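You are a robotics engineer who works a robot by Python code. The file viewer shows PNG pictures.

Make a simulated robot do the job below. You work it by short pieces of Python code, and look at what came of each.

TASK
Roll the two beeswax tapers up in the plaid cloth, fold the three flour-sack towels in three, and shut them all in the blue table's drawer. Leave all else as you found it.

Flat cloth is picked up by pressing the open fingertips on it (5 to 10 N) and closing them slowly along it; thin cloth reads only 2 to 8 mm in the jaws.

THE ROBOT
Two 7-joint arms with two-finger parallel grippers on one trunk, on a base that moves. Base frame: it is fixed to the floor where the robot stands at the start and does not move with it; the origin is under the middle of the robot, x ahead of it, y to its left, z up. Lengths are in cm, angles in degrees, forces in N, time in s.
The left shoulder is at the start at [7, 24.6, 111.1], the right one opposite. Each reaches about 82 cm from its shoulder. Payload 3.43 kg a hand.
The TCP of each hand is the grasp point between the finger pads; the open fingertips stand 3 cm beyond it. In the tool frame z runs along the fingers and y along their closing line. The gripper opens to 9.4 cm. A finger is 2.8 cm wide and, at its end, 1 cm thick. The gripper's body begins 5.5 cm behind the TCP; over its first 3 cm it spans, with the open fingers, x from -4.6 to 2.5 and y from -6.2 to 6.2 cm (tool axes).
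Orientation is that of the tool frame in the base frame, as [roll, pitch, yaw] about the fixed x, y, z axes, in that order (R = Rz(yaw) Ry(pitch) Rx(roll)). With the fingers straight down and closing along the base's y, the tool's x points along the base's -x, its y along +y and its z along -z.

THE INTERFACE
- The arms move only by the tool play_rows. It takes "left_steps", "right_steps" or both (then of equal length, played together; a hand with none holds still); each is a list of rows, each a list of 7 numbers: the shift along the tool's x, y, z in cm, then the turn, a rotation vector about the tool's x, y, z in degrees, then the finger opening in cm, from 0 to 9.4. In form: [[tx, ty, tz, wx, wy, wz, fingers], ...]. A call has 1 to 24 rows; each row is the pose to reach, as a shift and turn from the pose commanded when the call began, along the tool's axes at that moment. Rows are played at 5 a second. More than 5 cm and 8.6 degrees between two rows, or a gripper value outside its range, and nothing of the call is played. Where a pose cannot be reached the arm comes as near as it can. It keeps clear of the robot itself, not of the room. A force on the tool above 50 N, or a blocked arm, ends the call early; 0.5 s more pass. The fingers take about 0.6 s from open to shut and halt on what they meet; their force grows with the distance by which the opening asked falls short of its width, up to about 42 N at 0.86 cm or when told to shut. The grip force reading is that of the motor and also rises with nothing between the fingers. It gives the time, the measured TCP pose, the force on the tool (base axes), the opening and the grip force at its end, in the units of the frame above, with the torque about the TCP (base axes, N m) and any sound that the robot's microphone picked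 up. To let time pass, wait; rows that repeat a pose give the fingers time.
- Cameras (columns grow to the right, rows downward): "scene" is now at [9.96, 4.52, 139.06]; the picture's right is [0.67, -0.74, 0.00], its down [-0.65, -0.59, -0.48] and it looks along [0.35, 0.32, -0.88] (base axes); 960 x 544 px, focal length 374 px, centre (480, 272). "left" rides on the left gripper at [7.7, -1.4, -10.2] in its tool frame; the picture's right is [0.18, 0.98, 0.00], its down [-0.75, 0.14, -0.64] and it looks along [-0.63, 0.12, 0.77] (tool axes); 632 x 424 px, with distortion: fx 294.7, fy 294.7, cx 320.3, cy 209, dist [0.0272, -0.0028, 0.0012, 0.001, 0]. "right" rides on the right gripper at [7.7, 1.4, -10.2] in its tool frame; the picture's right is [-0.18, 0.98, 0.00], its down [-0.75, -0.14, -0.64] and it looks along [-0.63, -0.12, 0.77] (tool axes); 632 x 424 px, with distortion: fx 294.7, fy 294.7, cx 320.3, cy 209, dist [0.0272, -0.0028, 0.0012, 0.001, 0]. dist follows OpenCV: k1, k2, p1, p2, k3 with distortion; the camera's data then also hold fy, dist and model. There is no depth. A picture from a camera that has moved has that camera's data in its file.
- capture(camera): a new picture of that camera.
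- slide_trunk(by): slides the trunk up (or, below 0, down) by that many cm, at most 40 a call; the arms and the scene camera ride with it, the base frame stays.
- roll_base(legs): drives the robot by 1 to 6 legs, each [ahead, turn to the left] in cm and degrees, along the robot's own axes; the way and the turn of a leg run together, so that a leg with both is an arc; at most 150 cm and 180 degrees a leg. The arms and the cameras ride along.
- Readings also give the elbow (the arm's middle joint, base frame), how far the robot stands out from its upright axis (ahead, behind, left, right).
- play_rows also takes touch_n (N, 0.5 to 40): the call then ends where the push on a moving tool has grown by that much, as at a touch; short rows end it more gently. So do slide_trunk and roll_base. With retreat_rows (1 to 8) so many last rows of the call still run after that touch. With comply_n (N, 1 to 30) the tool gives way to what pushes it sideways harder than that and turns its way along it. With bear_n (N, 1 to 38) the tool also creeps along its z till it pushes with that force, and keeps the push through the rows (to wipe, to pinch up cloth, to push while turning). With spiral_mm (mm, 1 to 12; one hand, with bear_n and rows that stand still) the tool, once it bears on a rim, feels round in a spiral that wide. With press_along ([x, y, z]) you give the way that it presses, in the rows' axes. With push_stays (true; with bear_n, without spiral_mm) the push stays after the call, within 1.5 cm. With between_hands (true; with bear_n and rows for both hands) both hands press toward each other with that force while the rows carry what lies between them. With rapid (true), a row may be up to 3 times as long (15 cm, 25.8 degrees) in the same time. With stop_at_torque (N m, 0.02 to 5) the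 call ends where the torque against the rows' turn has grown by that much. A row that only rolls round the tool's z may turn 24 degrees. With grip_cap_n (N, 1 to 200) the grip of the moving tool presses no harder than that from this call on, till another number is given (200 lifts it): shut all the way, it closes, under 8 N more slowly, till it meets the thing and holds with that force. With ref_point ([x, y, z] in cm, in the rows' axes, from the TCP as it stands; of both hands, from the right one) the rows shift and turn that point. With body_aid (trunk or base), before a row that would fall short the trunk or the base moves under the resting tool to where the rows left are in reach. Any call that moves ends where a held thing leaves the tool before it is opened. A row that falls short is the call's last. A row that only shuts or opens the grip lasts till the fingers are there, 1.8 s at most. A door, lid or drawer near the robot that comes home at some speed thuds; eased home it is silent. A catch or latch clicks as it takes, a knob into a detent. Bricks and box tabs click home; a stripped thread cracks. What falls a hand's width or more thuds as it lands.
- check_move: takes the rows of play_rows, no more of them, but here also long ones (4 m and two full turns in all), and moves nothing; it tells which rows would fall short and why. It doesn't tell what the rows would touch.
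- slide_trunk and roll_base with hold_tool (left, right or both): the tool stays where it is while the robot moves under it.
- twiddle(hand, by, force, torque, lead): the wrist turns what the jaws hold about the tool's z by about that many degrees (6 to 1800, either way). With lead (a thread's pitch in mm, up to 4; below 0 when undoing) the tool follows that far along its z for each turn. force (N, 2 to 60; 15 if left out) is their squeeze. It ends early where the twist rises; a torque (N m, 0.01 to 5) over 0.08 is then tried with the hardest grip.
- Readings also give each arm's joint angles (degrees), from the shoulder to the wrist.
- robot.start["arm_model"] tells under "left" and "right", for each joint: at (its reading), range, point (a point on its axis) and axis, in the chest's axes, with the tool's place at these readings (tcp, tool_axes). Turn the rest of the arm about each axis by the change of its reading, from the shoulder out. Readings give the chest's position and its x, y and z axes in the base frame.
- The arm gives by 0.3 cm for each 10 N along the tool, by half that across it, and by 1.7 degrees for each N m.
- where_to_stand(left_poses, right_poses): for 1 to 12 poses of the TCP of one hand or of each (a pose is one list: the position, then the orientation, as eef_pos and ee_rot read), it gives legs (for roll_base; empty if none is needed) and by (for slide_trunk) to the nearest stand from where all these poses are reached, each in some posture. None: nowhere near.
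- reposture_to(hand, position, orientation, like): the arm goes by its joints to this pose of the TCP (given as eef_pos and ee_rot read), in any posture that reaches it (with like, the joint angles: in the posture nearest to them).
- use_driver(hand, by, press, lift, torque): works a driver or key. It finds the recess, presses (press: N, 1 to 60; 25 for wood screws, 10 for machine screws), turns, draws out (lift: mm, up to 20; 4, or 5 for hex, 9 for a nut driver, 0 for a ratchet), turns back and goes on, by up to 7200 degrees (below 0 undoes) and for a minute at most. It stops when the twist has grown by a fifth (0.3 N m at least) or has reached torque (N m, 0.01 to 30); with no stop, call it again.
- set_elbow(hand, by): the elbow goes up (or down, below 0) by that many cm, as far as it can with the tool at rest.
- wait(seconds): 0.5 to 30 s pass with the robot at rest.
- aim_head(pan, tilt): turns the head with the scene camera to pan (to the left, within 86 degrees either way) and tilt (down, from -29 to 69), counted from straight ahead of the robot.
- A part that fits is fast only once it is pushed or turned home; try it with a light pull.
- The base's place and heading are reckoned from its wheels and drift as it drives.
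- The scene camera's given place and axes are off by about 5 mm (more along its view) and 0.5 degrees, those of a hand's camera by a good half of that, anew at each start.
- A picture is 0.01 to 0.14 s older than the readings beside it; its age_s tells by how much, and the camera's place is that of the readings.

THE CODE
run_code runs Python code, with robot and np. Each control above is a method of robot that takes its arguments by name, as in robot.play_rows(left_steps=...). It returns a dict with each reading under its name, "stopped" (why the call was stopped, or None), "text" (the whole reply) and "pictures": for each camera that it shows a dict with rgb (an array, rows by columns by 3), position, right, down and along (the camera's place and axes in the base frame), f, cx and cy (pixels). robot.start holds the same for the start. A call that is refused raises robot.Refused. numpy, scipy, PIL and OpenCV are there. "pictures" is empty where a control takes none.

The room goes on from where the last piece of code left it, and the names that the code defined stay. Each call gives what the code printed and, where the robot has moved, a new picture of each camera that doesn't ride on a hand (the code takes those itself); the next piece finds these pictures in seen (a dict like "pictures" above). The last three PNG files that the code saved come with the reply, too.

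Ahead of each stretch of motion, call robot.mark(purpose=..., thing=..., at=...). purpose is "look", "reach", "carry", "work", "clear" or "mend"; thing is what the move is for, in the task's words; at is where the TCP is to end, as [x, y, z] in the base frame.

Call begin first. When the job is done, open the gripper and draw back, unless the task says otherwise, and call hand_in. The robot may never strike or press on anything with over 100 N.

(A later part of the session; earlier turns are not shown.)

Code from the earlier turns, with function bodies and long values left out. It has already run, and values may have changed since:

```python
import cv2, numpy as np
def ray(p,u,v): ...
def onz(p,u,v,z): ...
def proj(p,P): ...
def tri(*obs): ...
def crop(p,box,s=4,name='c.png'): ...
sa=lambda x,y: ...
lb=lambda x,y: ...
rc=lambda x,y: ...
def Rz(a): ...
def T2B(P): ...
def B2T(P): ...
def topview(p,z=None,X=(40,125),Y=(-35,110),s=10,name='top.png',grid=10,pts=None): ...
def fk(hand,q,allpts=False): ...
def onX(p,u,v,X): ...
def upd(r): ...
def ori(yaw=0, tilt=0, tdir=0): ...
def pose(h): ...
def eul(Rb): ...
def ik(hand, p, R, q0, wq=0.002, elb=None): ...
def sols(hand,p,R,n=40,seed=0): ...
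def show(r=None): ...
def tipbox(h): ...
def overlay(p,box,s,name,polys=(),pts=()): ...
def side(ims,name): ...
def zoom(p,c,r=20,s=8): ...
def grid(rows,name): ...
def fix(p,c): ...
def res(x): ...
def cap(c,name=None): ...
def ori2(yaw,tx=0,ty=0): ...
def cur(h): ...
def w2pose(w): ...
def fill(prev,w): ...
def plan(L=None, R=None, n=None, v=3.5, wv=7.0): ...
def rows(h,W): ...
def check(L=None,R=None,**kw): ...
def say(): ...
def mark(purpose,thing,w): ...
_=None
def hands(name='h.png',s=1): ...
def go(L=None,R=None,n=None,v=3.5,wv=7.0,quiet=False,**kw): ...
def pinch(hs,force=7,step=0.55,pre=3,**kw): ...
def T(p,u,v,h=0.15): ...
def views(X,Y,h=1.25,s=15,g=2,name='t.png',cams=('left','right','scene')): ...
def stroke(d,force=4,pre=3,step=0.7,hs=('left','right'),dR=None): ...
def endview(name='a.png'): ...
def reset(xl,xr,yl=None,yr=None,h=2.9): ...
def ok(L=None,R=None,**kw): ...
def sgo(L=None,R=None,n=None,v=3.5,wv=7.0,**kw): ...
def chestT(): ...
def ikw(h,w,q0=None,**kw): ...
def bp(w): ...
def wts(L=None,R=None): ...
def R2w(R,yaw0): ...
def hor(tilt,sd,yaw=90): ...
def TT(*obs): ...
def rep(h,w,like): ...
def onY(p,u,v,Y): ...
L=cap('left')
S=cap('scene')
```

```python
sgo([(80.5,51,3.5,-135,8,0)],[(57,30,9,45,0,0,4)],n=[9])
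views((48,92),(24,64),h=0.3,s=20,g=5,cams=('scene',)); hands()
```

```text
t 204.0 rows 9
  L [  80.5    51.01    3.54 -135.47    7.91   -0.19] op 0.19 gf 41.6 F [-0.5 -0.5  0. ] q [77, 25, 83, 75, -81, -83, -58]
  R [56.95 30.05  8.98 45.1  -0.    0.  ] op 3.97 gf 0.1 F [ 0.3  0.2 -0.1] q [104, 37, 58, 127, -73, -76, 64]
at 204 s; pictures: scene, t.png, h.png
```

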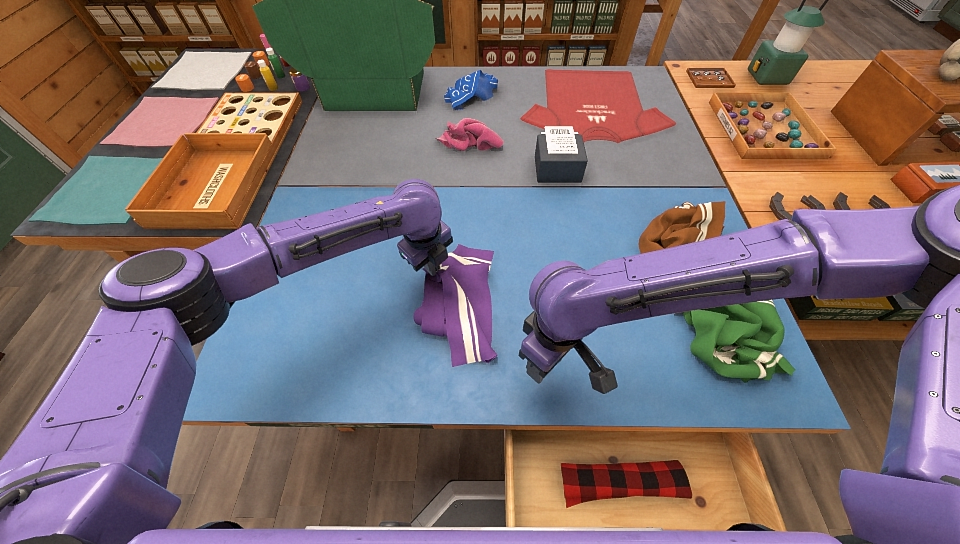

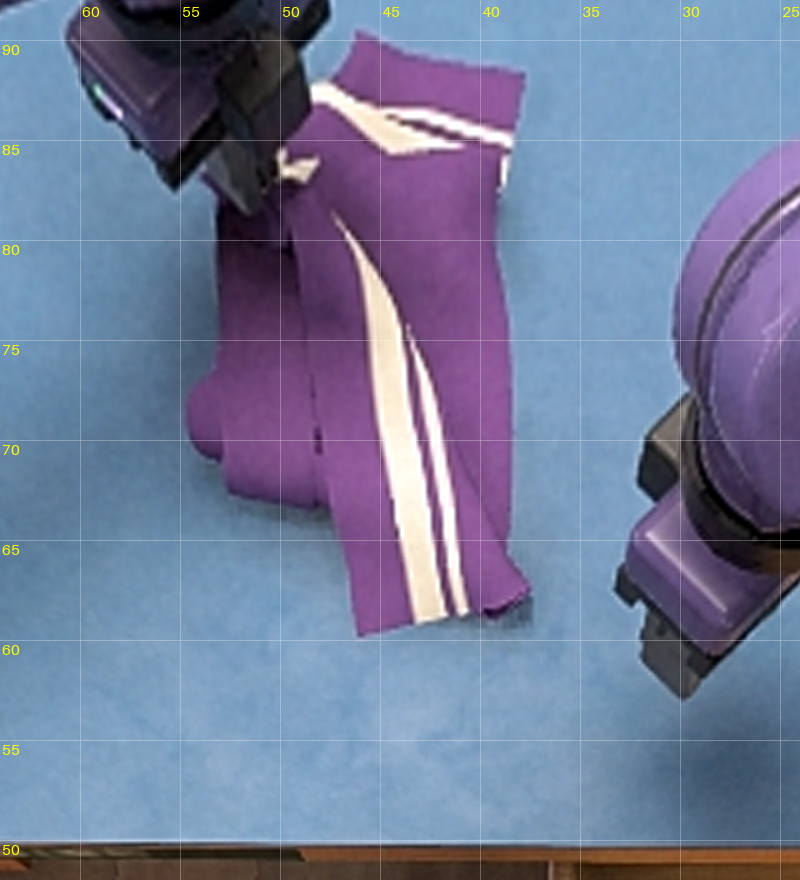

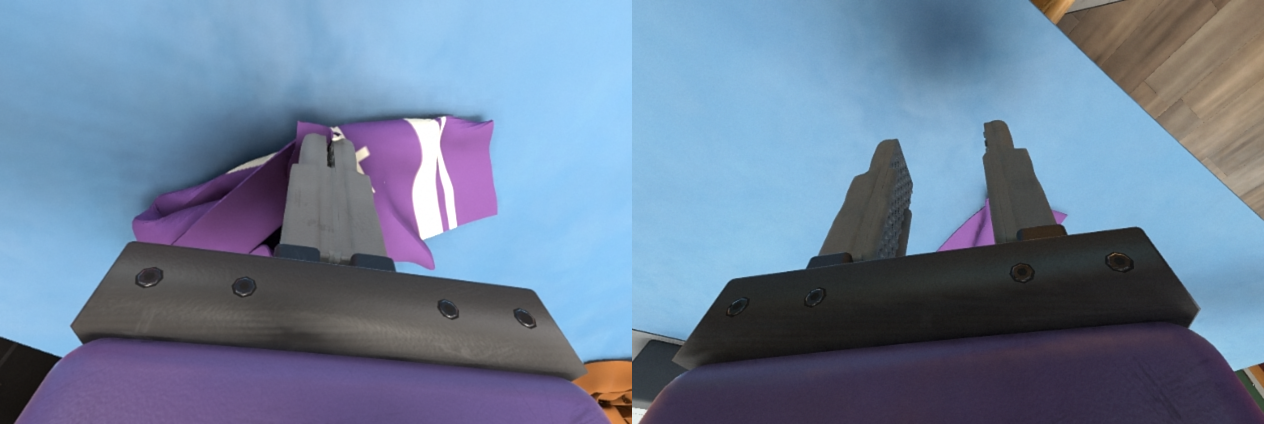

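```python
mark('reach','flour-sack towels',(62.2,44.2,0))
sgo(None,[(62.0,44.2,4.5,12,0,0,3.6)],n=[6])
views((54,74),(34,54),h=0.2,s=30,g=2,cams=('right','scene')); cap('right','r.png');
```

```text
t 206.0 rows 6
  L [  80.55   50.94    3.48 -135.37    7.91   -0.17] op 0.19 gf 41.8 F [ 0.2 -0.5  0.1] q [76, 25, 83, 74, -81, -83, -58]
  R [62.03 44.12  4.55 11.9  -0.02  0.1 ] op 3.66 gf 0.0 F [ 0.  -0.2  0.8] q [95, 7, 62, 96, -67, -73, 96]
at 206 s; pictures: scene, t.png, r.png
```

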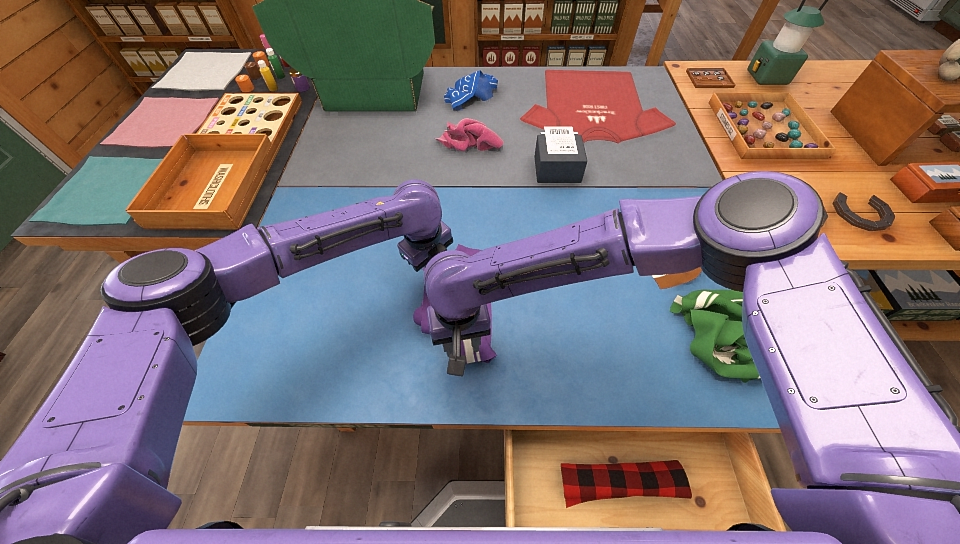

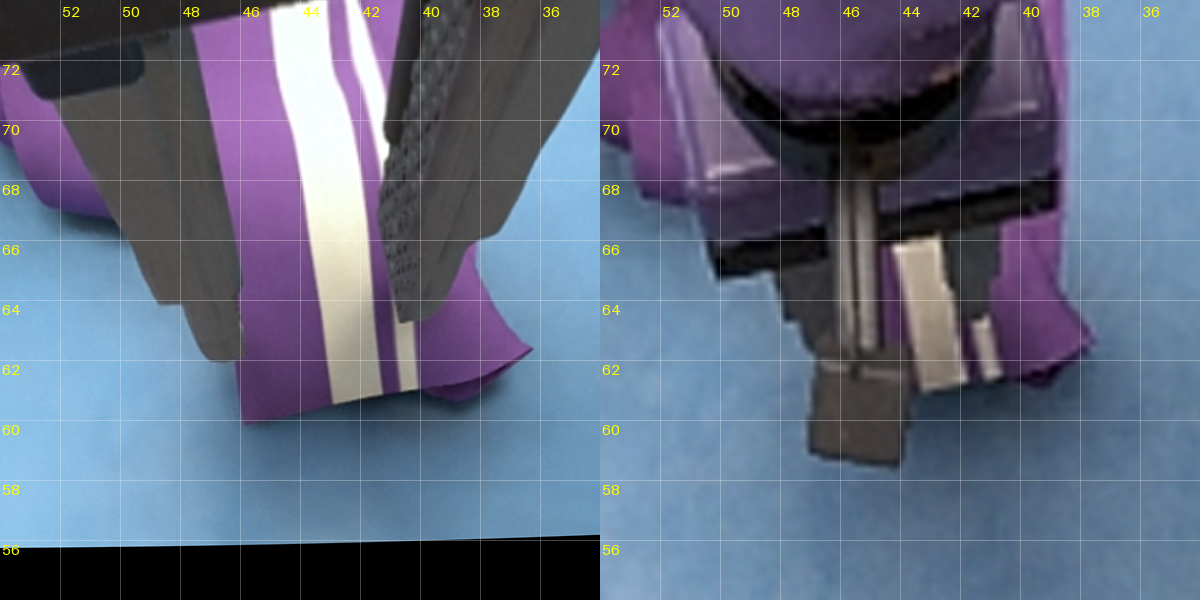

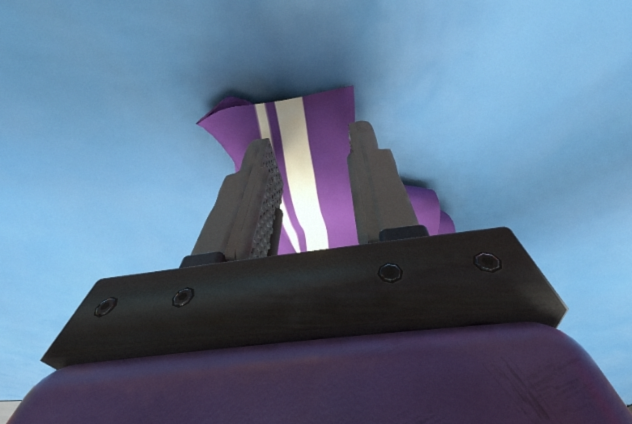

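```python
sgo(None,[(61.65,44.15,0.45,12,0,0,3.5)],n=[4],quiet=True)
mark('work','flour-sack towels',(61.7,44.2,0))
pinch(['right'],force=6,step=1.2,pre=2)
R_=cap('right'); overlay(R_,(160,40,460,240),4,'r.png');
```

```text
pinch None  {} t 218.9
  L [  80.53   50.99    3.51 -135.37    7.91   -0.17] op 0.19 gf 41.8 F [ 0.2  0.  -0.1] q [77, 25, 83, 74, -81, -83, -58]
  R [61.74 44.13  0.26 11.9  -0.04 -0.31] op 0.03 gf 0.5 F [-0.4 -1.   6.2] q [91, 4, 58, 92, -71, -69, 95]
at 219 s; pictures: scene, r.png
```

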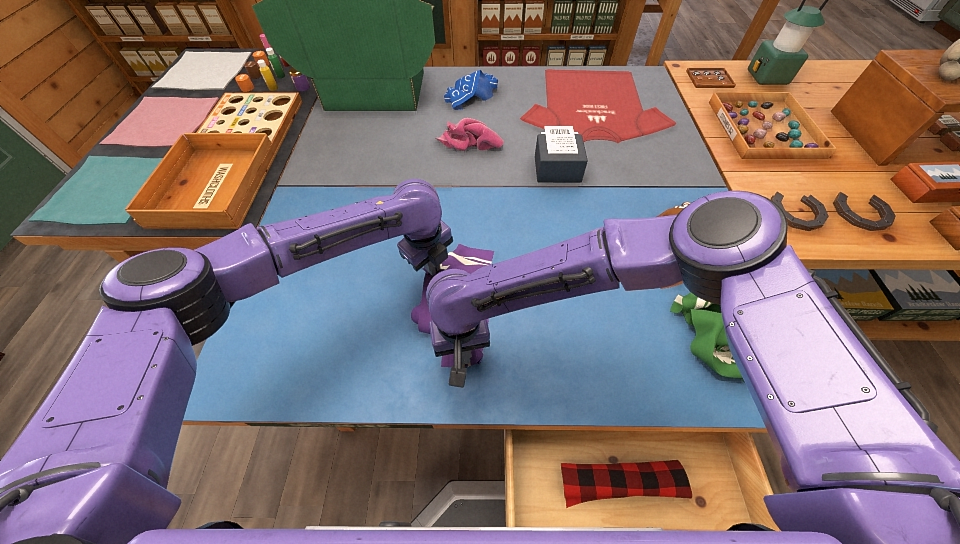

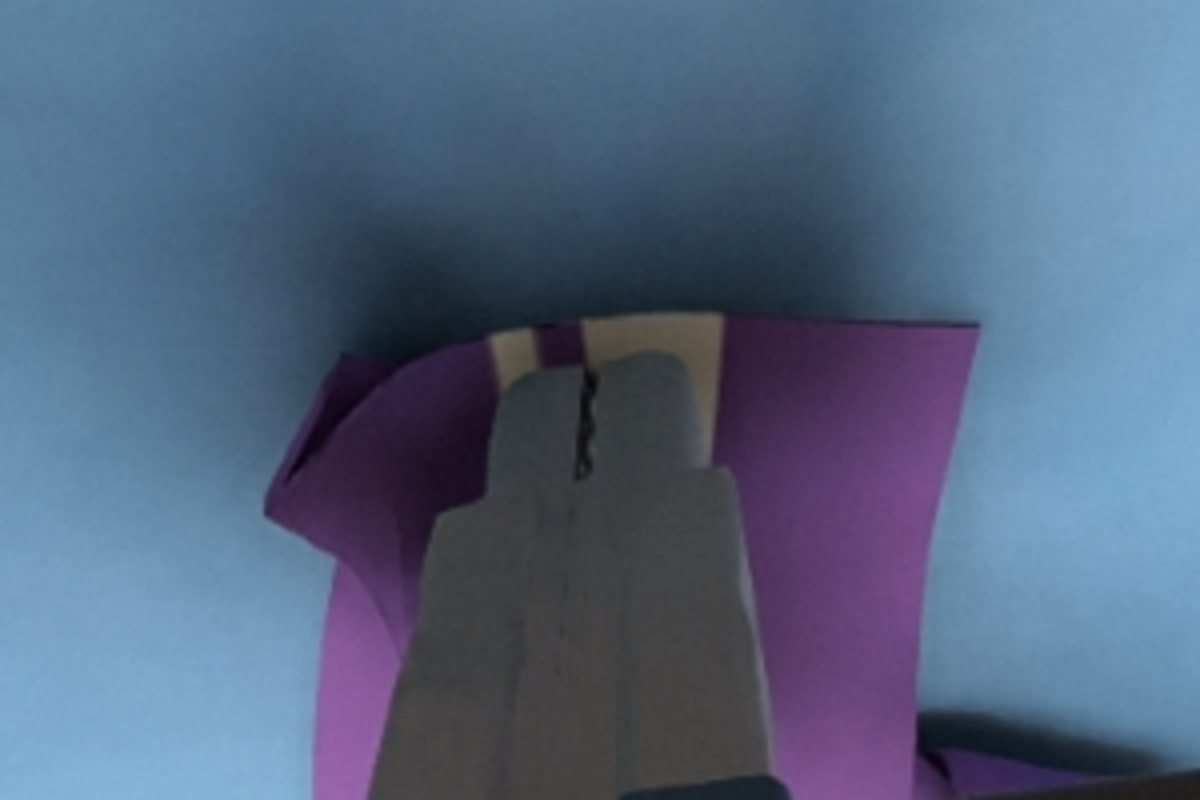

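```python
mark('mend','flour-sack towels',(62,45.5,3))
sgo(None,[(_,_,1.5,_,_,_,0.0),(61.8,45.8,3.5,-38,0,0,3.2)],n=[2,7])
views((54,74),(35,55),h=0.3,s=30,g=2,cams=('right','scene')); cap('right','r.png');
```

```text
t 222.1 rows 13
  L [  80.57   50.99    3.48 -135.37    7.91   -0.17] op 0.19 gf 42.1 F [-0.2 -0.5  0.4] q [76, 25, 83, 74, -81, -83, -58]
  R [ 61.77  45.83   3.23 -38.    -0.16   0.12] op 3.25 gf 0.0 F [ 0.2 -0.1  0. ] q [98, 0, 56, 92, -63, -65, 143]
at 222 s; pictures: scene, t.png, r.png
```

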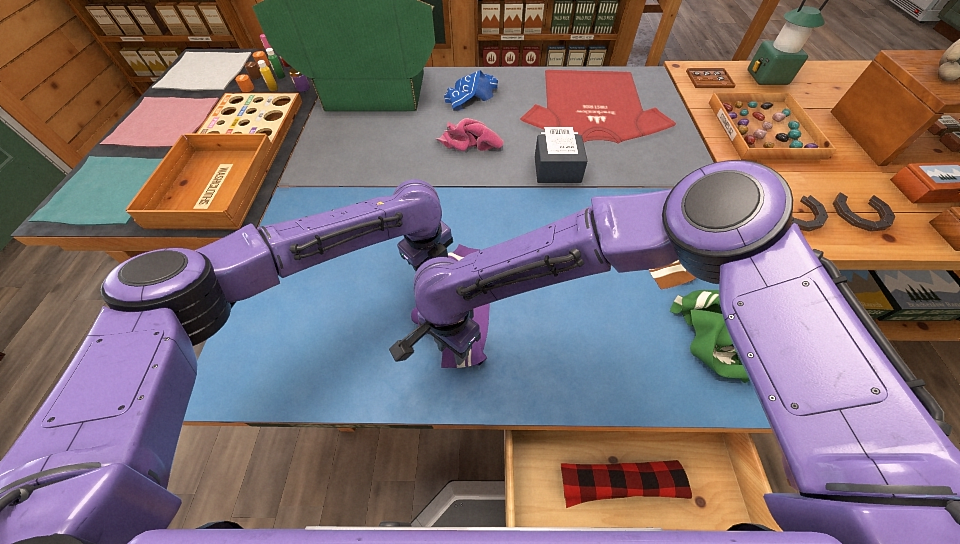

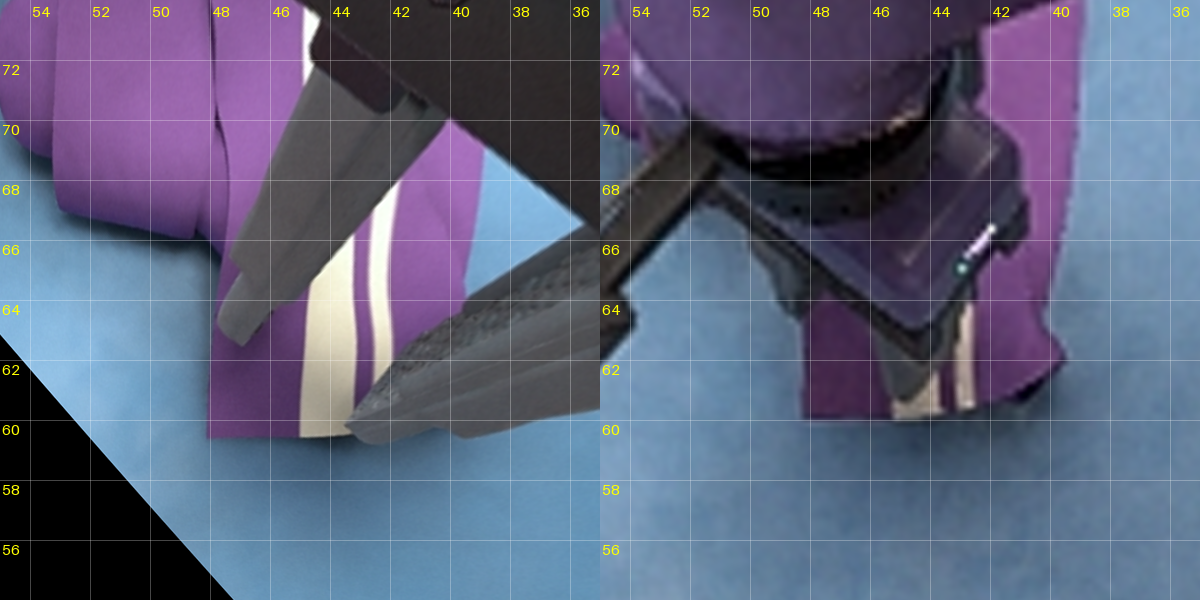

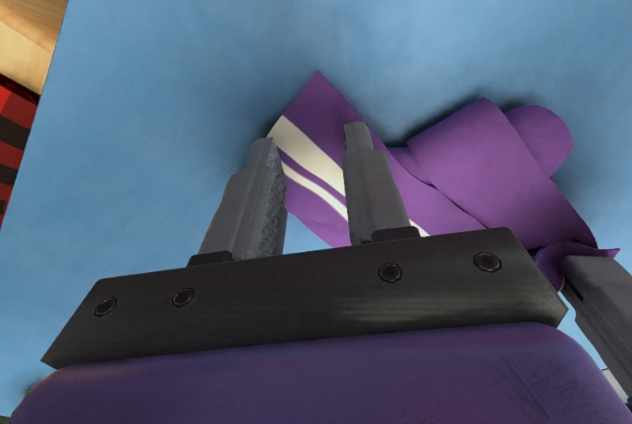

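```python
sgo(None,[(61.35,46.25,0.4,-43,0,0,3.2)],n=[4],quiet=True)
mark('work','flour-sack towels',(61.35,46.25,0))
pinch(['right'],force=7,step=1.1,pre=2)
R_=cap('right'); overlay(R_,(160,40,460,240),4,'r.png');
```

```text
pinch None  {} t 230.0
  L [  80.53   50.99    3.5  -135.37    7.91   -0.17] op 0.19 gf 42.5 F [ 0.5 -0.3  0. ] q [77, 25, 83, 74, -81, -83, -58]
  R [ 61.38  46.3    0.18 -42.9    0.22  -0.2 ] op 0.25 gf 15.4 F [ 0.4 -0.8  6.8] q [96, -4, 52, 89, -65, -61, 147]
at 230 s; pictures: scene, r.png
```

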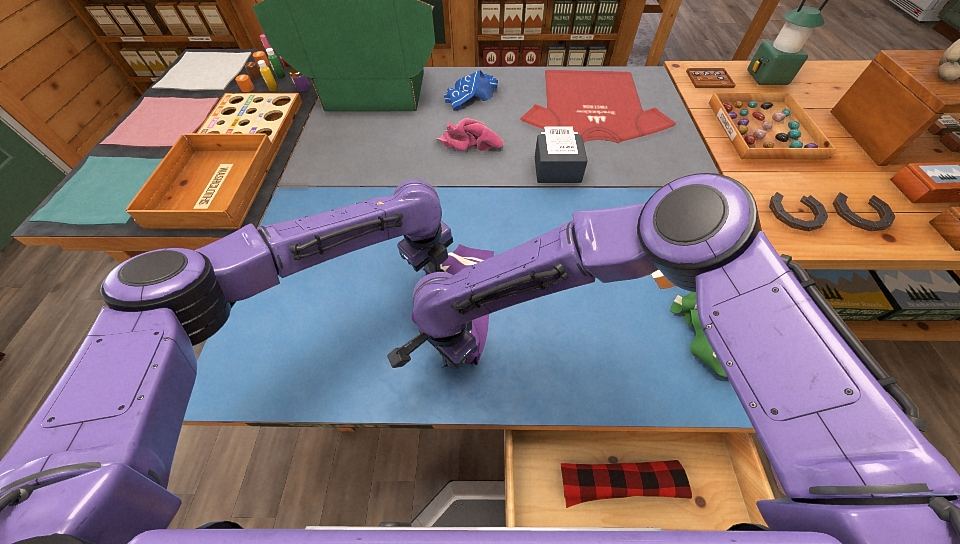

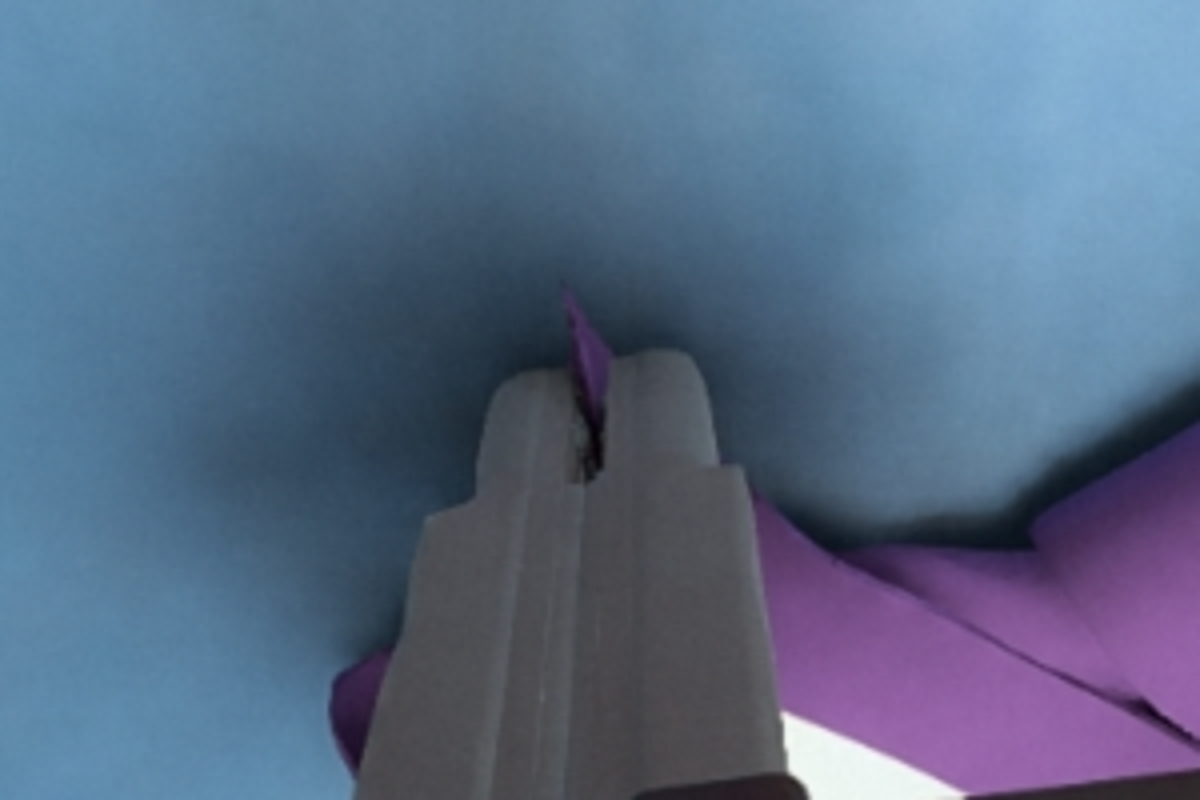

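```python
def pair(cx,cy,h,ang,d):
    u=np.array([np.cos(np.radians(ang)),np.sin(np.radians(ang))])*d/2
    return (cx+u[0],cy+u[1],h),(cx-u[0],cy-u[1],h)
Lw=[];Rw=[]
for (cx,cy,h,ang,yl,yr,t) in [(71,47.5,7,25,-130,-28,4),(71,43,22,60,-110,12,18),(72,40,43,90,-90,47,38)]:
    a,b=pair(cx,cy,h,ang,19.5); Lw.append((*a,yl,t,0)); Rw.append((*b,yr,t,0))
mark('work','flour-sack towels',(72,40,43))
sgo(Lw,Rw,n=[4,8,9])
upd(robot.wait(seconds=1.0))
S=cap('scene'); overlay(S,(330,40,630,330),4,'a.png'); hands()
```

```text
t 234.8 rows 21
  L [ 72.08  49.63  43.05 -89.87  38.1    0.3 ] op 0.19 gf 41.6 F [ 0.9  0.2 -0.2] q [123, 40, 89, 115, -61, -107, 19]
  R [71.99 29.99 42.59 46.84 38.1   0.44] op 0.25 gf 14.3 F [ 0.   1.2 -0.1] q [138, 40, 74, 116, -60, -93, 56]
at 236 s; pictures: scene, a.png, h.png
```

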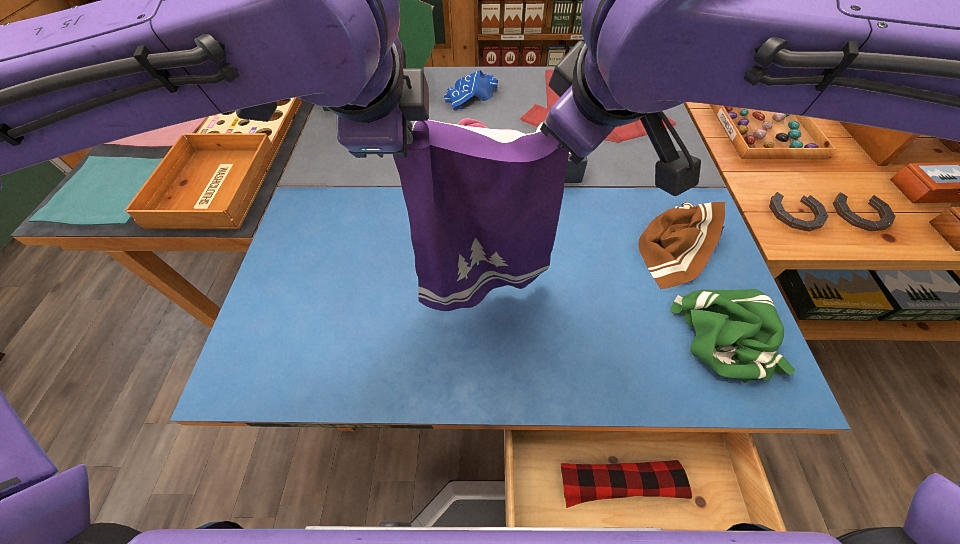

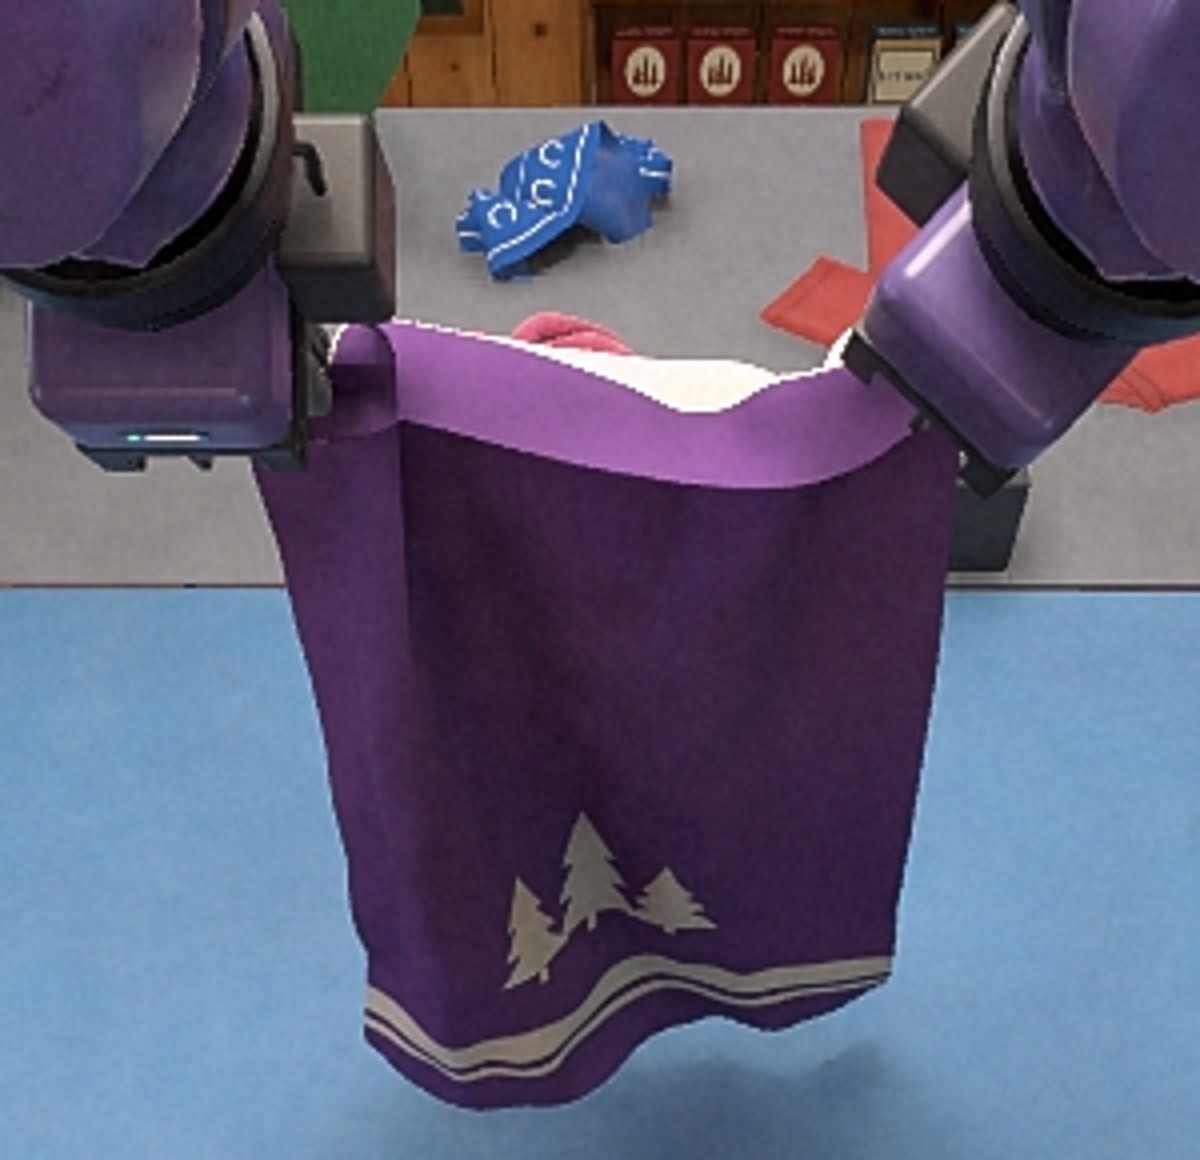

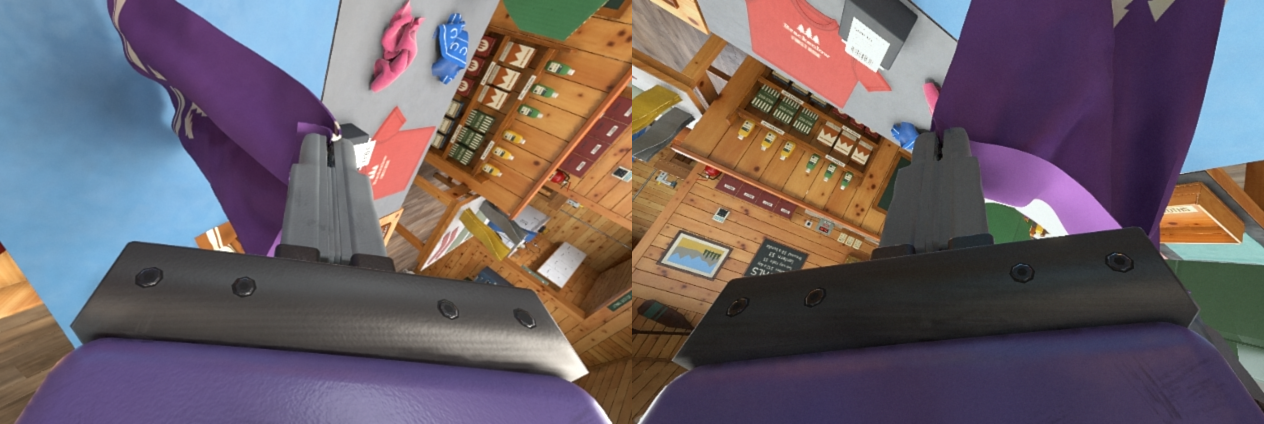

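```python
sgo([(72,50.8,42.8)],[(72,29.0,42.8)],n=[3])
upd(robot.wait(seconds=1.5))
S=cap('scene');L=cap('left'); side([overlay(S,(370,90,600,330),4,None),overlay(L,(60,0,360,280),3,None)],'a.png')
```

```text
t 240.5 rows 3
  L [ 71.96  50.79  42.81 -89.87  38.     0.3 ] op 0.19 gf 42.4 F [ 1.1 -1.  -0.4] q [122, 42, 90, 116, -61, -108, 18]
  R [72.03 29.   42.81 46.84 38.1   0.44] op 0.25 gf 15.1 F [-0.2  0.5  0.4] q [138, 42, 74, 117, -59, -93, 55]
at 242 s; pictures: scene, a.png
```

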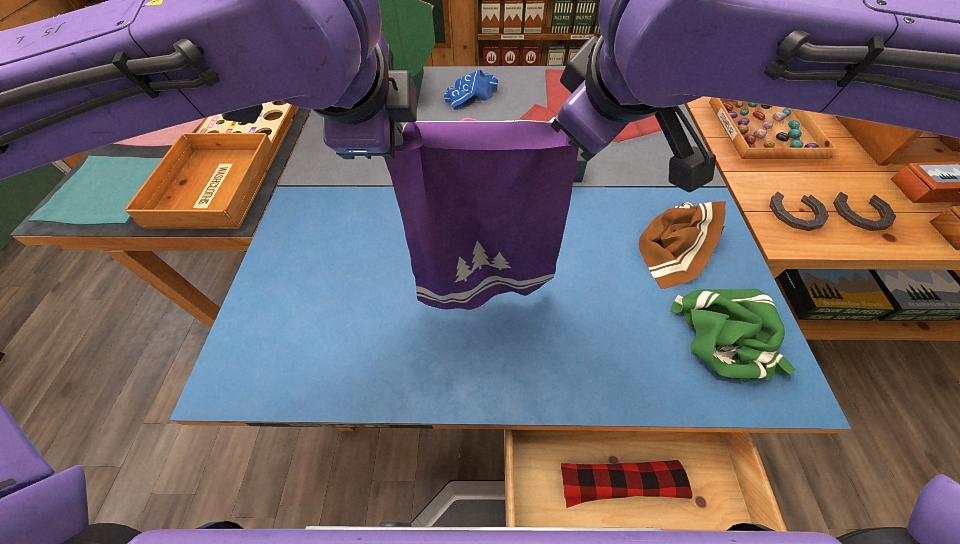

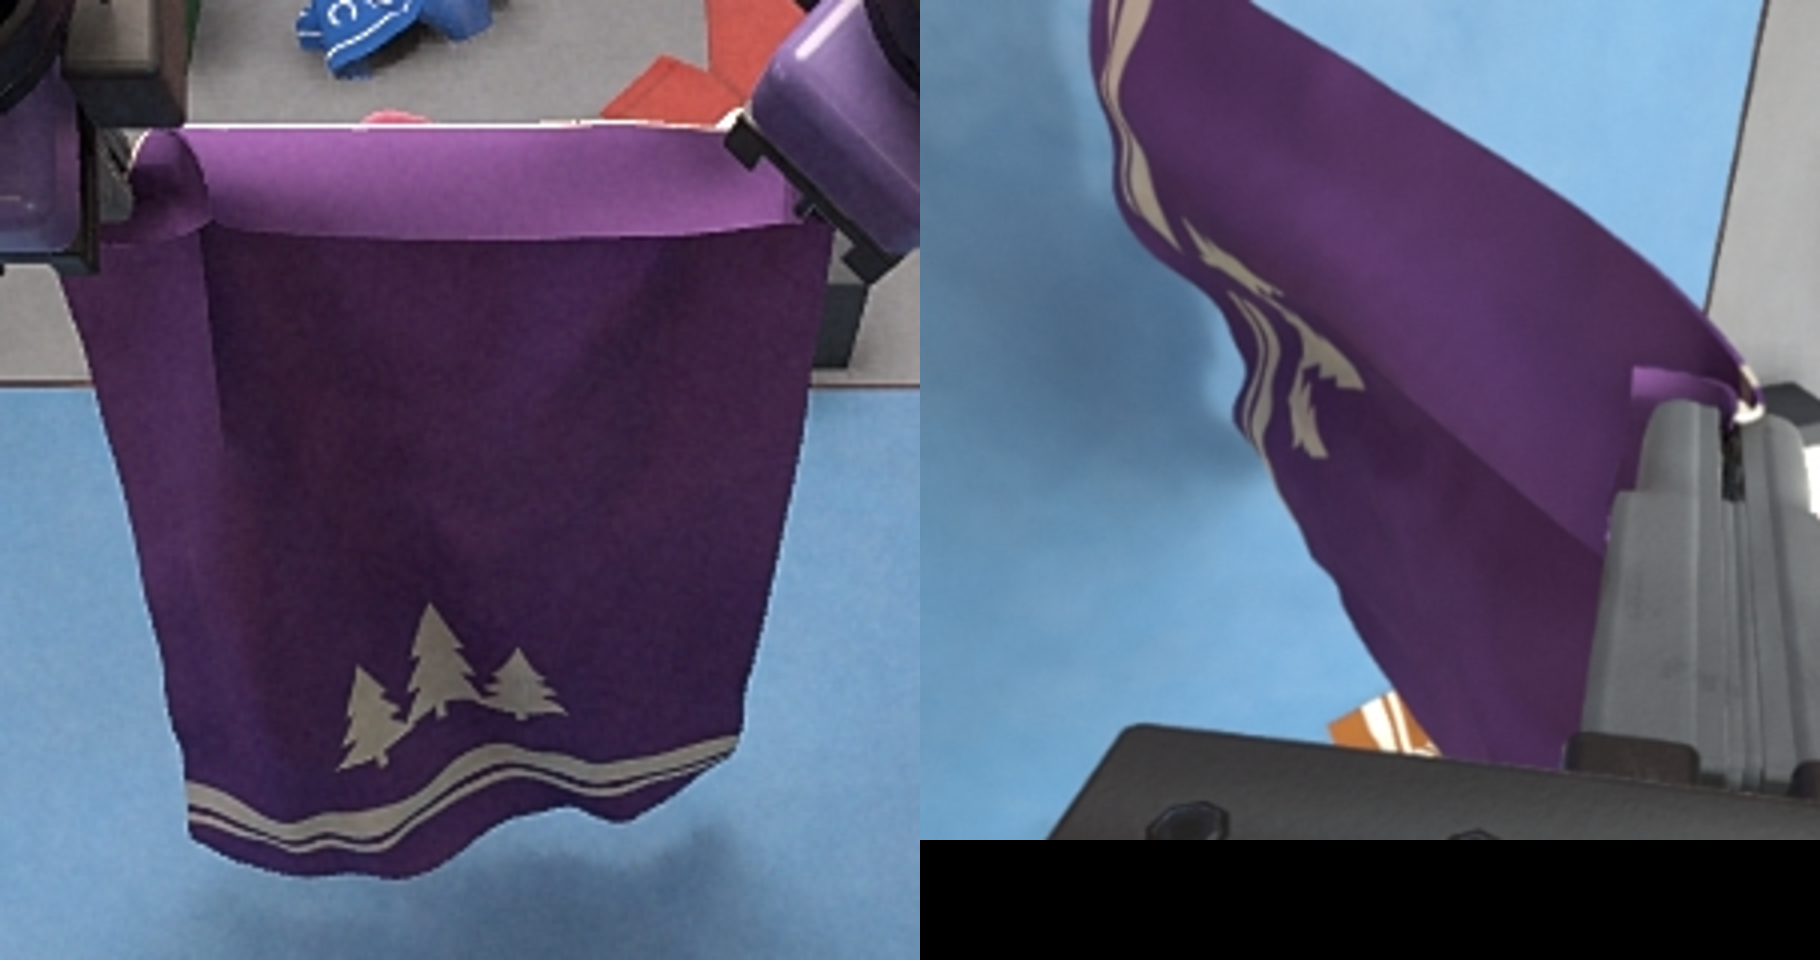

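```python
print(TT((S,477.4,239.9),(L,207.2,129.2)),TT((S,499.5,251.5),(L,195,152.5)),TT((S,459.5,256.3),(L,176,97)))
print(TT((S,526,295.5),(L,164.5,139)))
for X in (70,72,74): print(onX(S,470,309.5,X)-[0,0,80],onX(S,510,292,X)-[0,0,80])
def both(path,yl=50.8,yr=29.0,yawl=-90,yawr=47):
    return [(x,yl,h,yawl,t,0) for x,h,t in path],[(x,yr,h,yawr,t,0) for x,h,t in path]
print(ok(*both([(55,38,10),(57,32,8),(64,31,12),(72,22,14),(82,11,15),(85,7,15),(72,1,0)])))
```

```text
(array([74.44, 41.16, 20.86]), array([0.02, 0.02])) (array([73.34, 37.4 , 19.17]), array([0.05, 0.05])) (array([72.11, 44.26, 19.17]), array([0.13, 0.13]))
(array([73.61, 31.49,  4.3 ]), array([0.02, 0.02]))
[70.   42.74  4.93] [70.   35.3  11.46]
[72.   42.88  1.35] [72.   35.03  8.24]
[74.   43.02 -2.23] [74.   34.75  5.03]
True
at 242 s; pictures: scene
```

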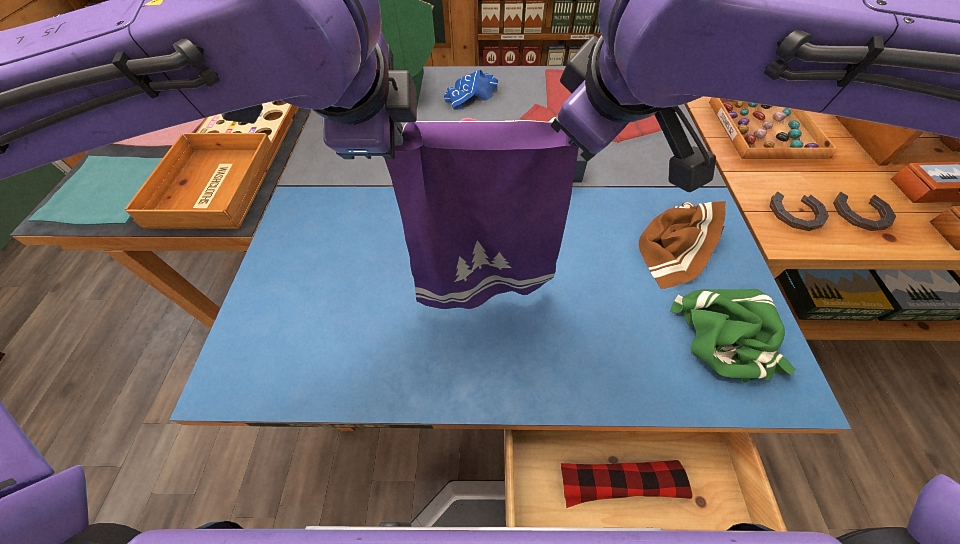

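```python
mark('work','flour-sack towels',(64,40,33))
sgo(*both([(58,42.5,15),(50.5,40.5,0),(52,36.5,0),(58,35,8),(64,32.5,14)]),n=[7,6,4,4,4])
S=cap('scene'); overlay(S,(370,190,600,440),4,'a.png'); hands()
```

```text
t 248.7 rows 25
  L [ 64.01  50.84  32.48 -90.14  14.1    0.27] op 0.19 gf 42.0 F [-0.1 -0.7  0.1] q [119, 44, 84, 122, -45, -107, 21]
  R [64.01 29.02 32.49 46.99 13.56 -0.14] op 0.22 gf 14.5 F [0.1 0.7 0.6] q [134, 42, 69, 122, -42, -95, 56]
at 249 s; pictures: scene, a.png, h.png
```

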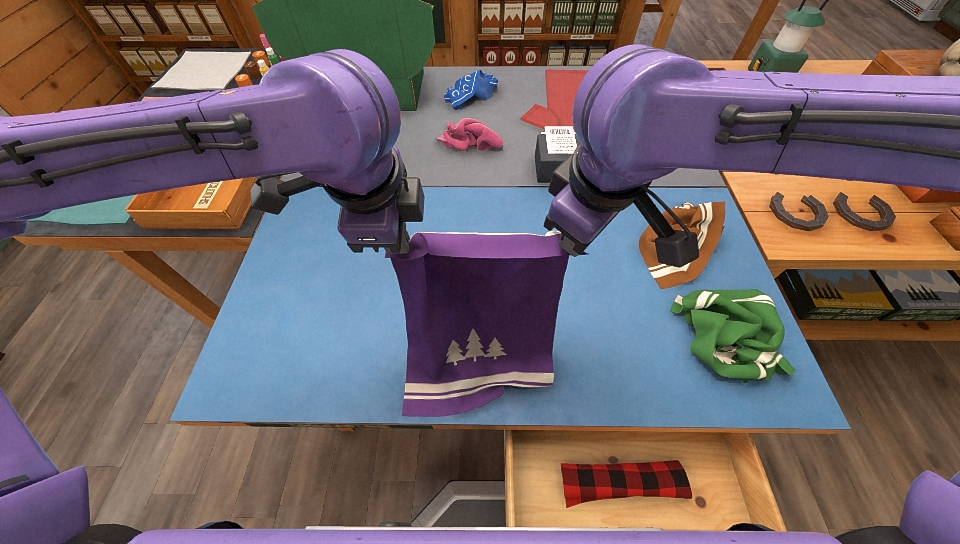

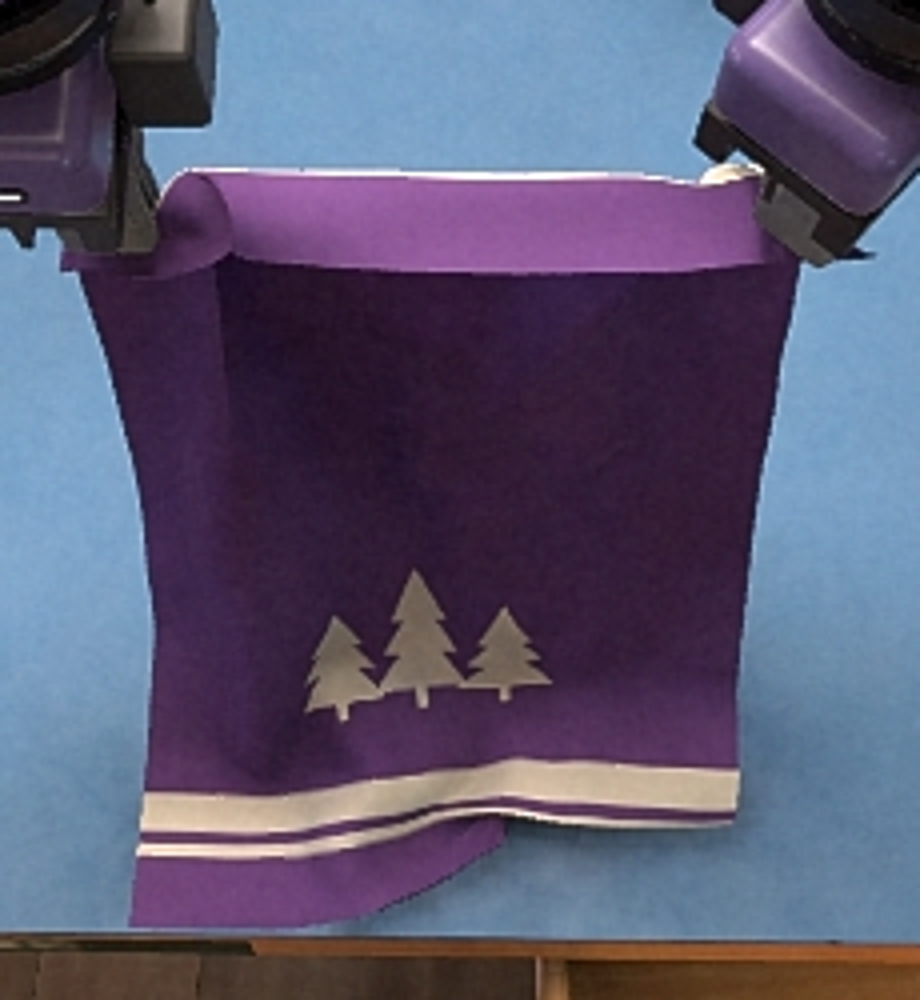

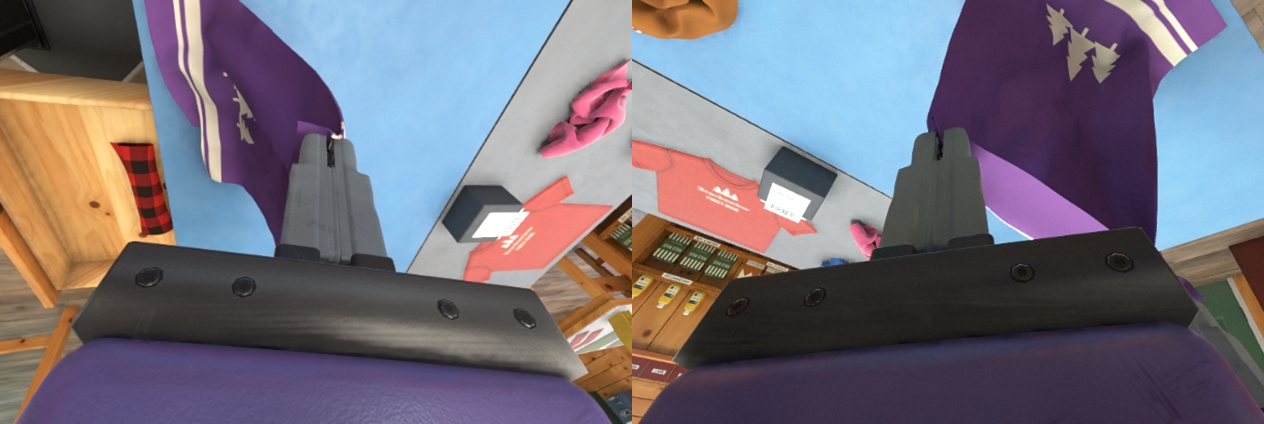

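```python
sgo(*both([(71,34,20)]),n=[6])
S=cap('scene'); overlay(S,(370,150,600,440),3,'a.png');
```

```text
t 251.7 rows 6
  L [ 71.02  50.86  33.97 -90.08  19.7   -0.13] op 0.19 gf 41.6 F [-0.4 -0.2 -0.5] q [116, 41, 84, 112, -53, -105, 13]
  R [71.04 28.99 34.01 47.   20.15 -0.12] op 0.22 gf 14.8 F [-0.3  0.6  0.6] q [130, 39, 69, 112, -51, -93, 50]
at 252 s; pictures: scene, a.png
```

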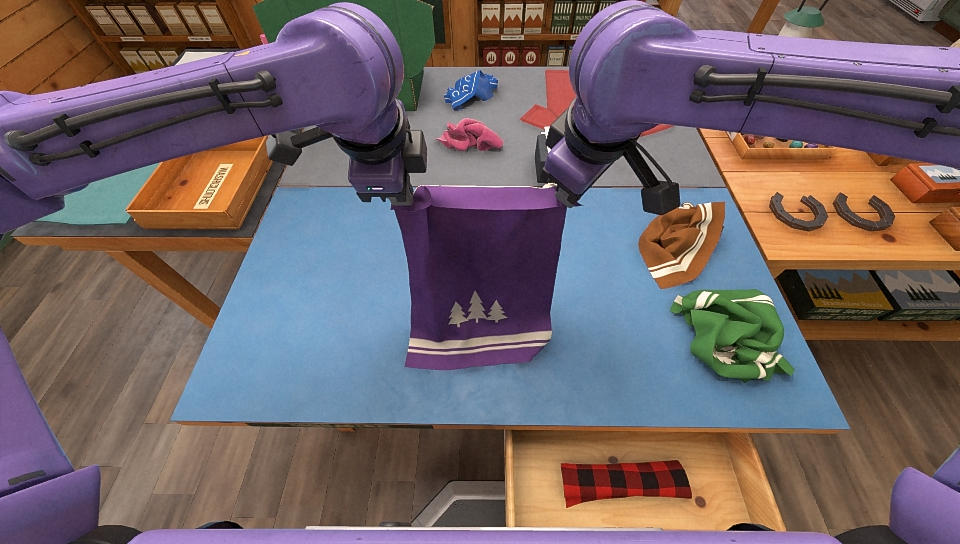

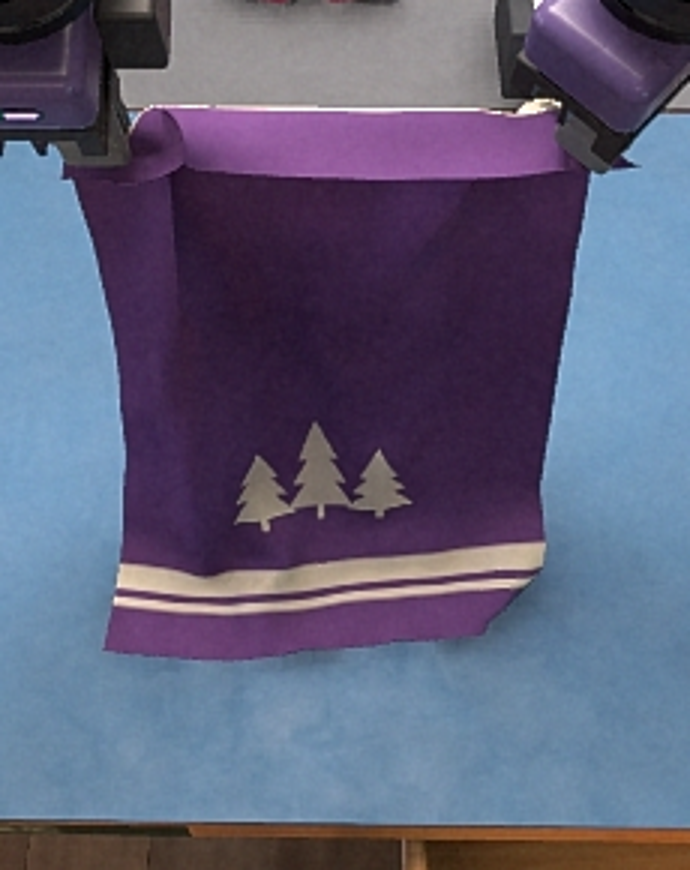

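```python
sgo([(70.5,52,36.3),(72,56.8,36.3)],[(70.5,30.2,36.8),(72,35,36.8)],n=[3,5])
S=cap('scene'); overlay(S,(330,130,560,420),3,'a.png');
```

```text
t 254.6 rows 8
  L [ 71.97  56.81  36.33 -90.1   19.6   -0.03] op 0.19 gf 41.4 F [ 0.1 -0.6  0.2] q [118, 49, 85, 111, -49, -109, 6]
  R [71.99 34.98 36.76 46.9  20.15 -0.15] op 0.22 gf 14.6 F [0.4 0.5 0.2] q [131, 27, 72, 102, -45, -94, 52]
at 255 s; pictures: scene, a.png
```

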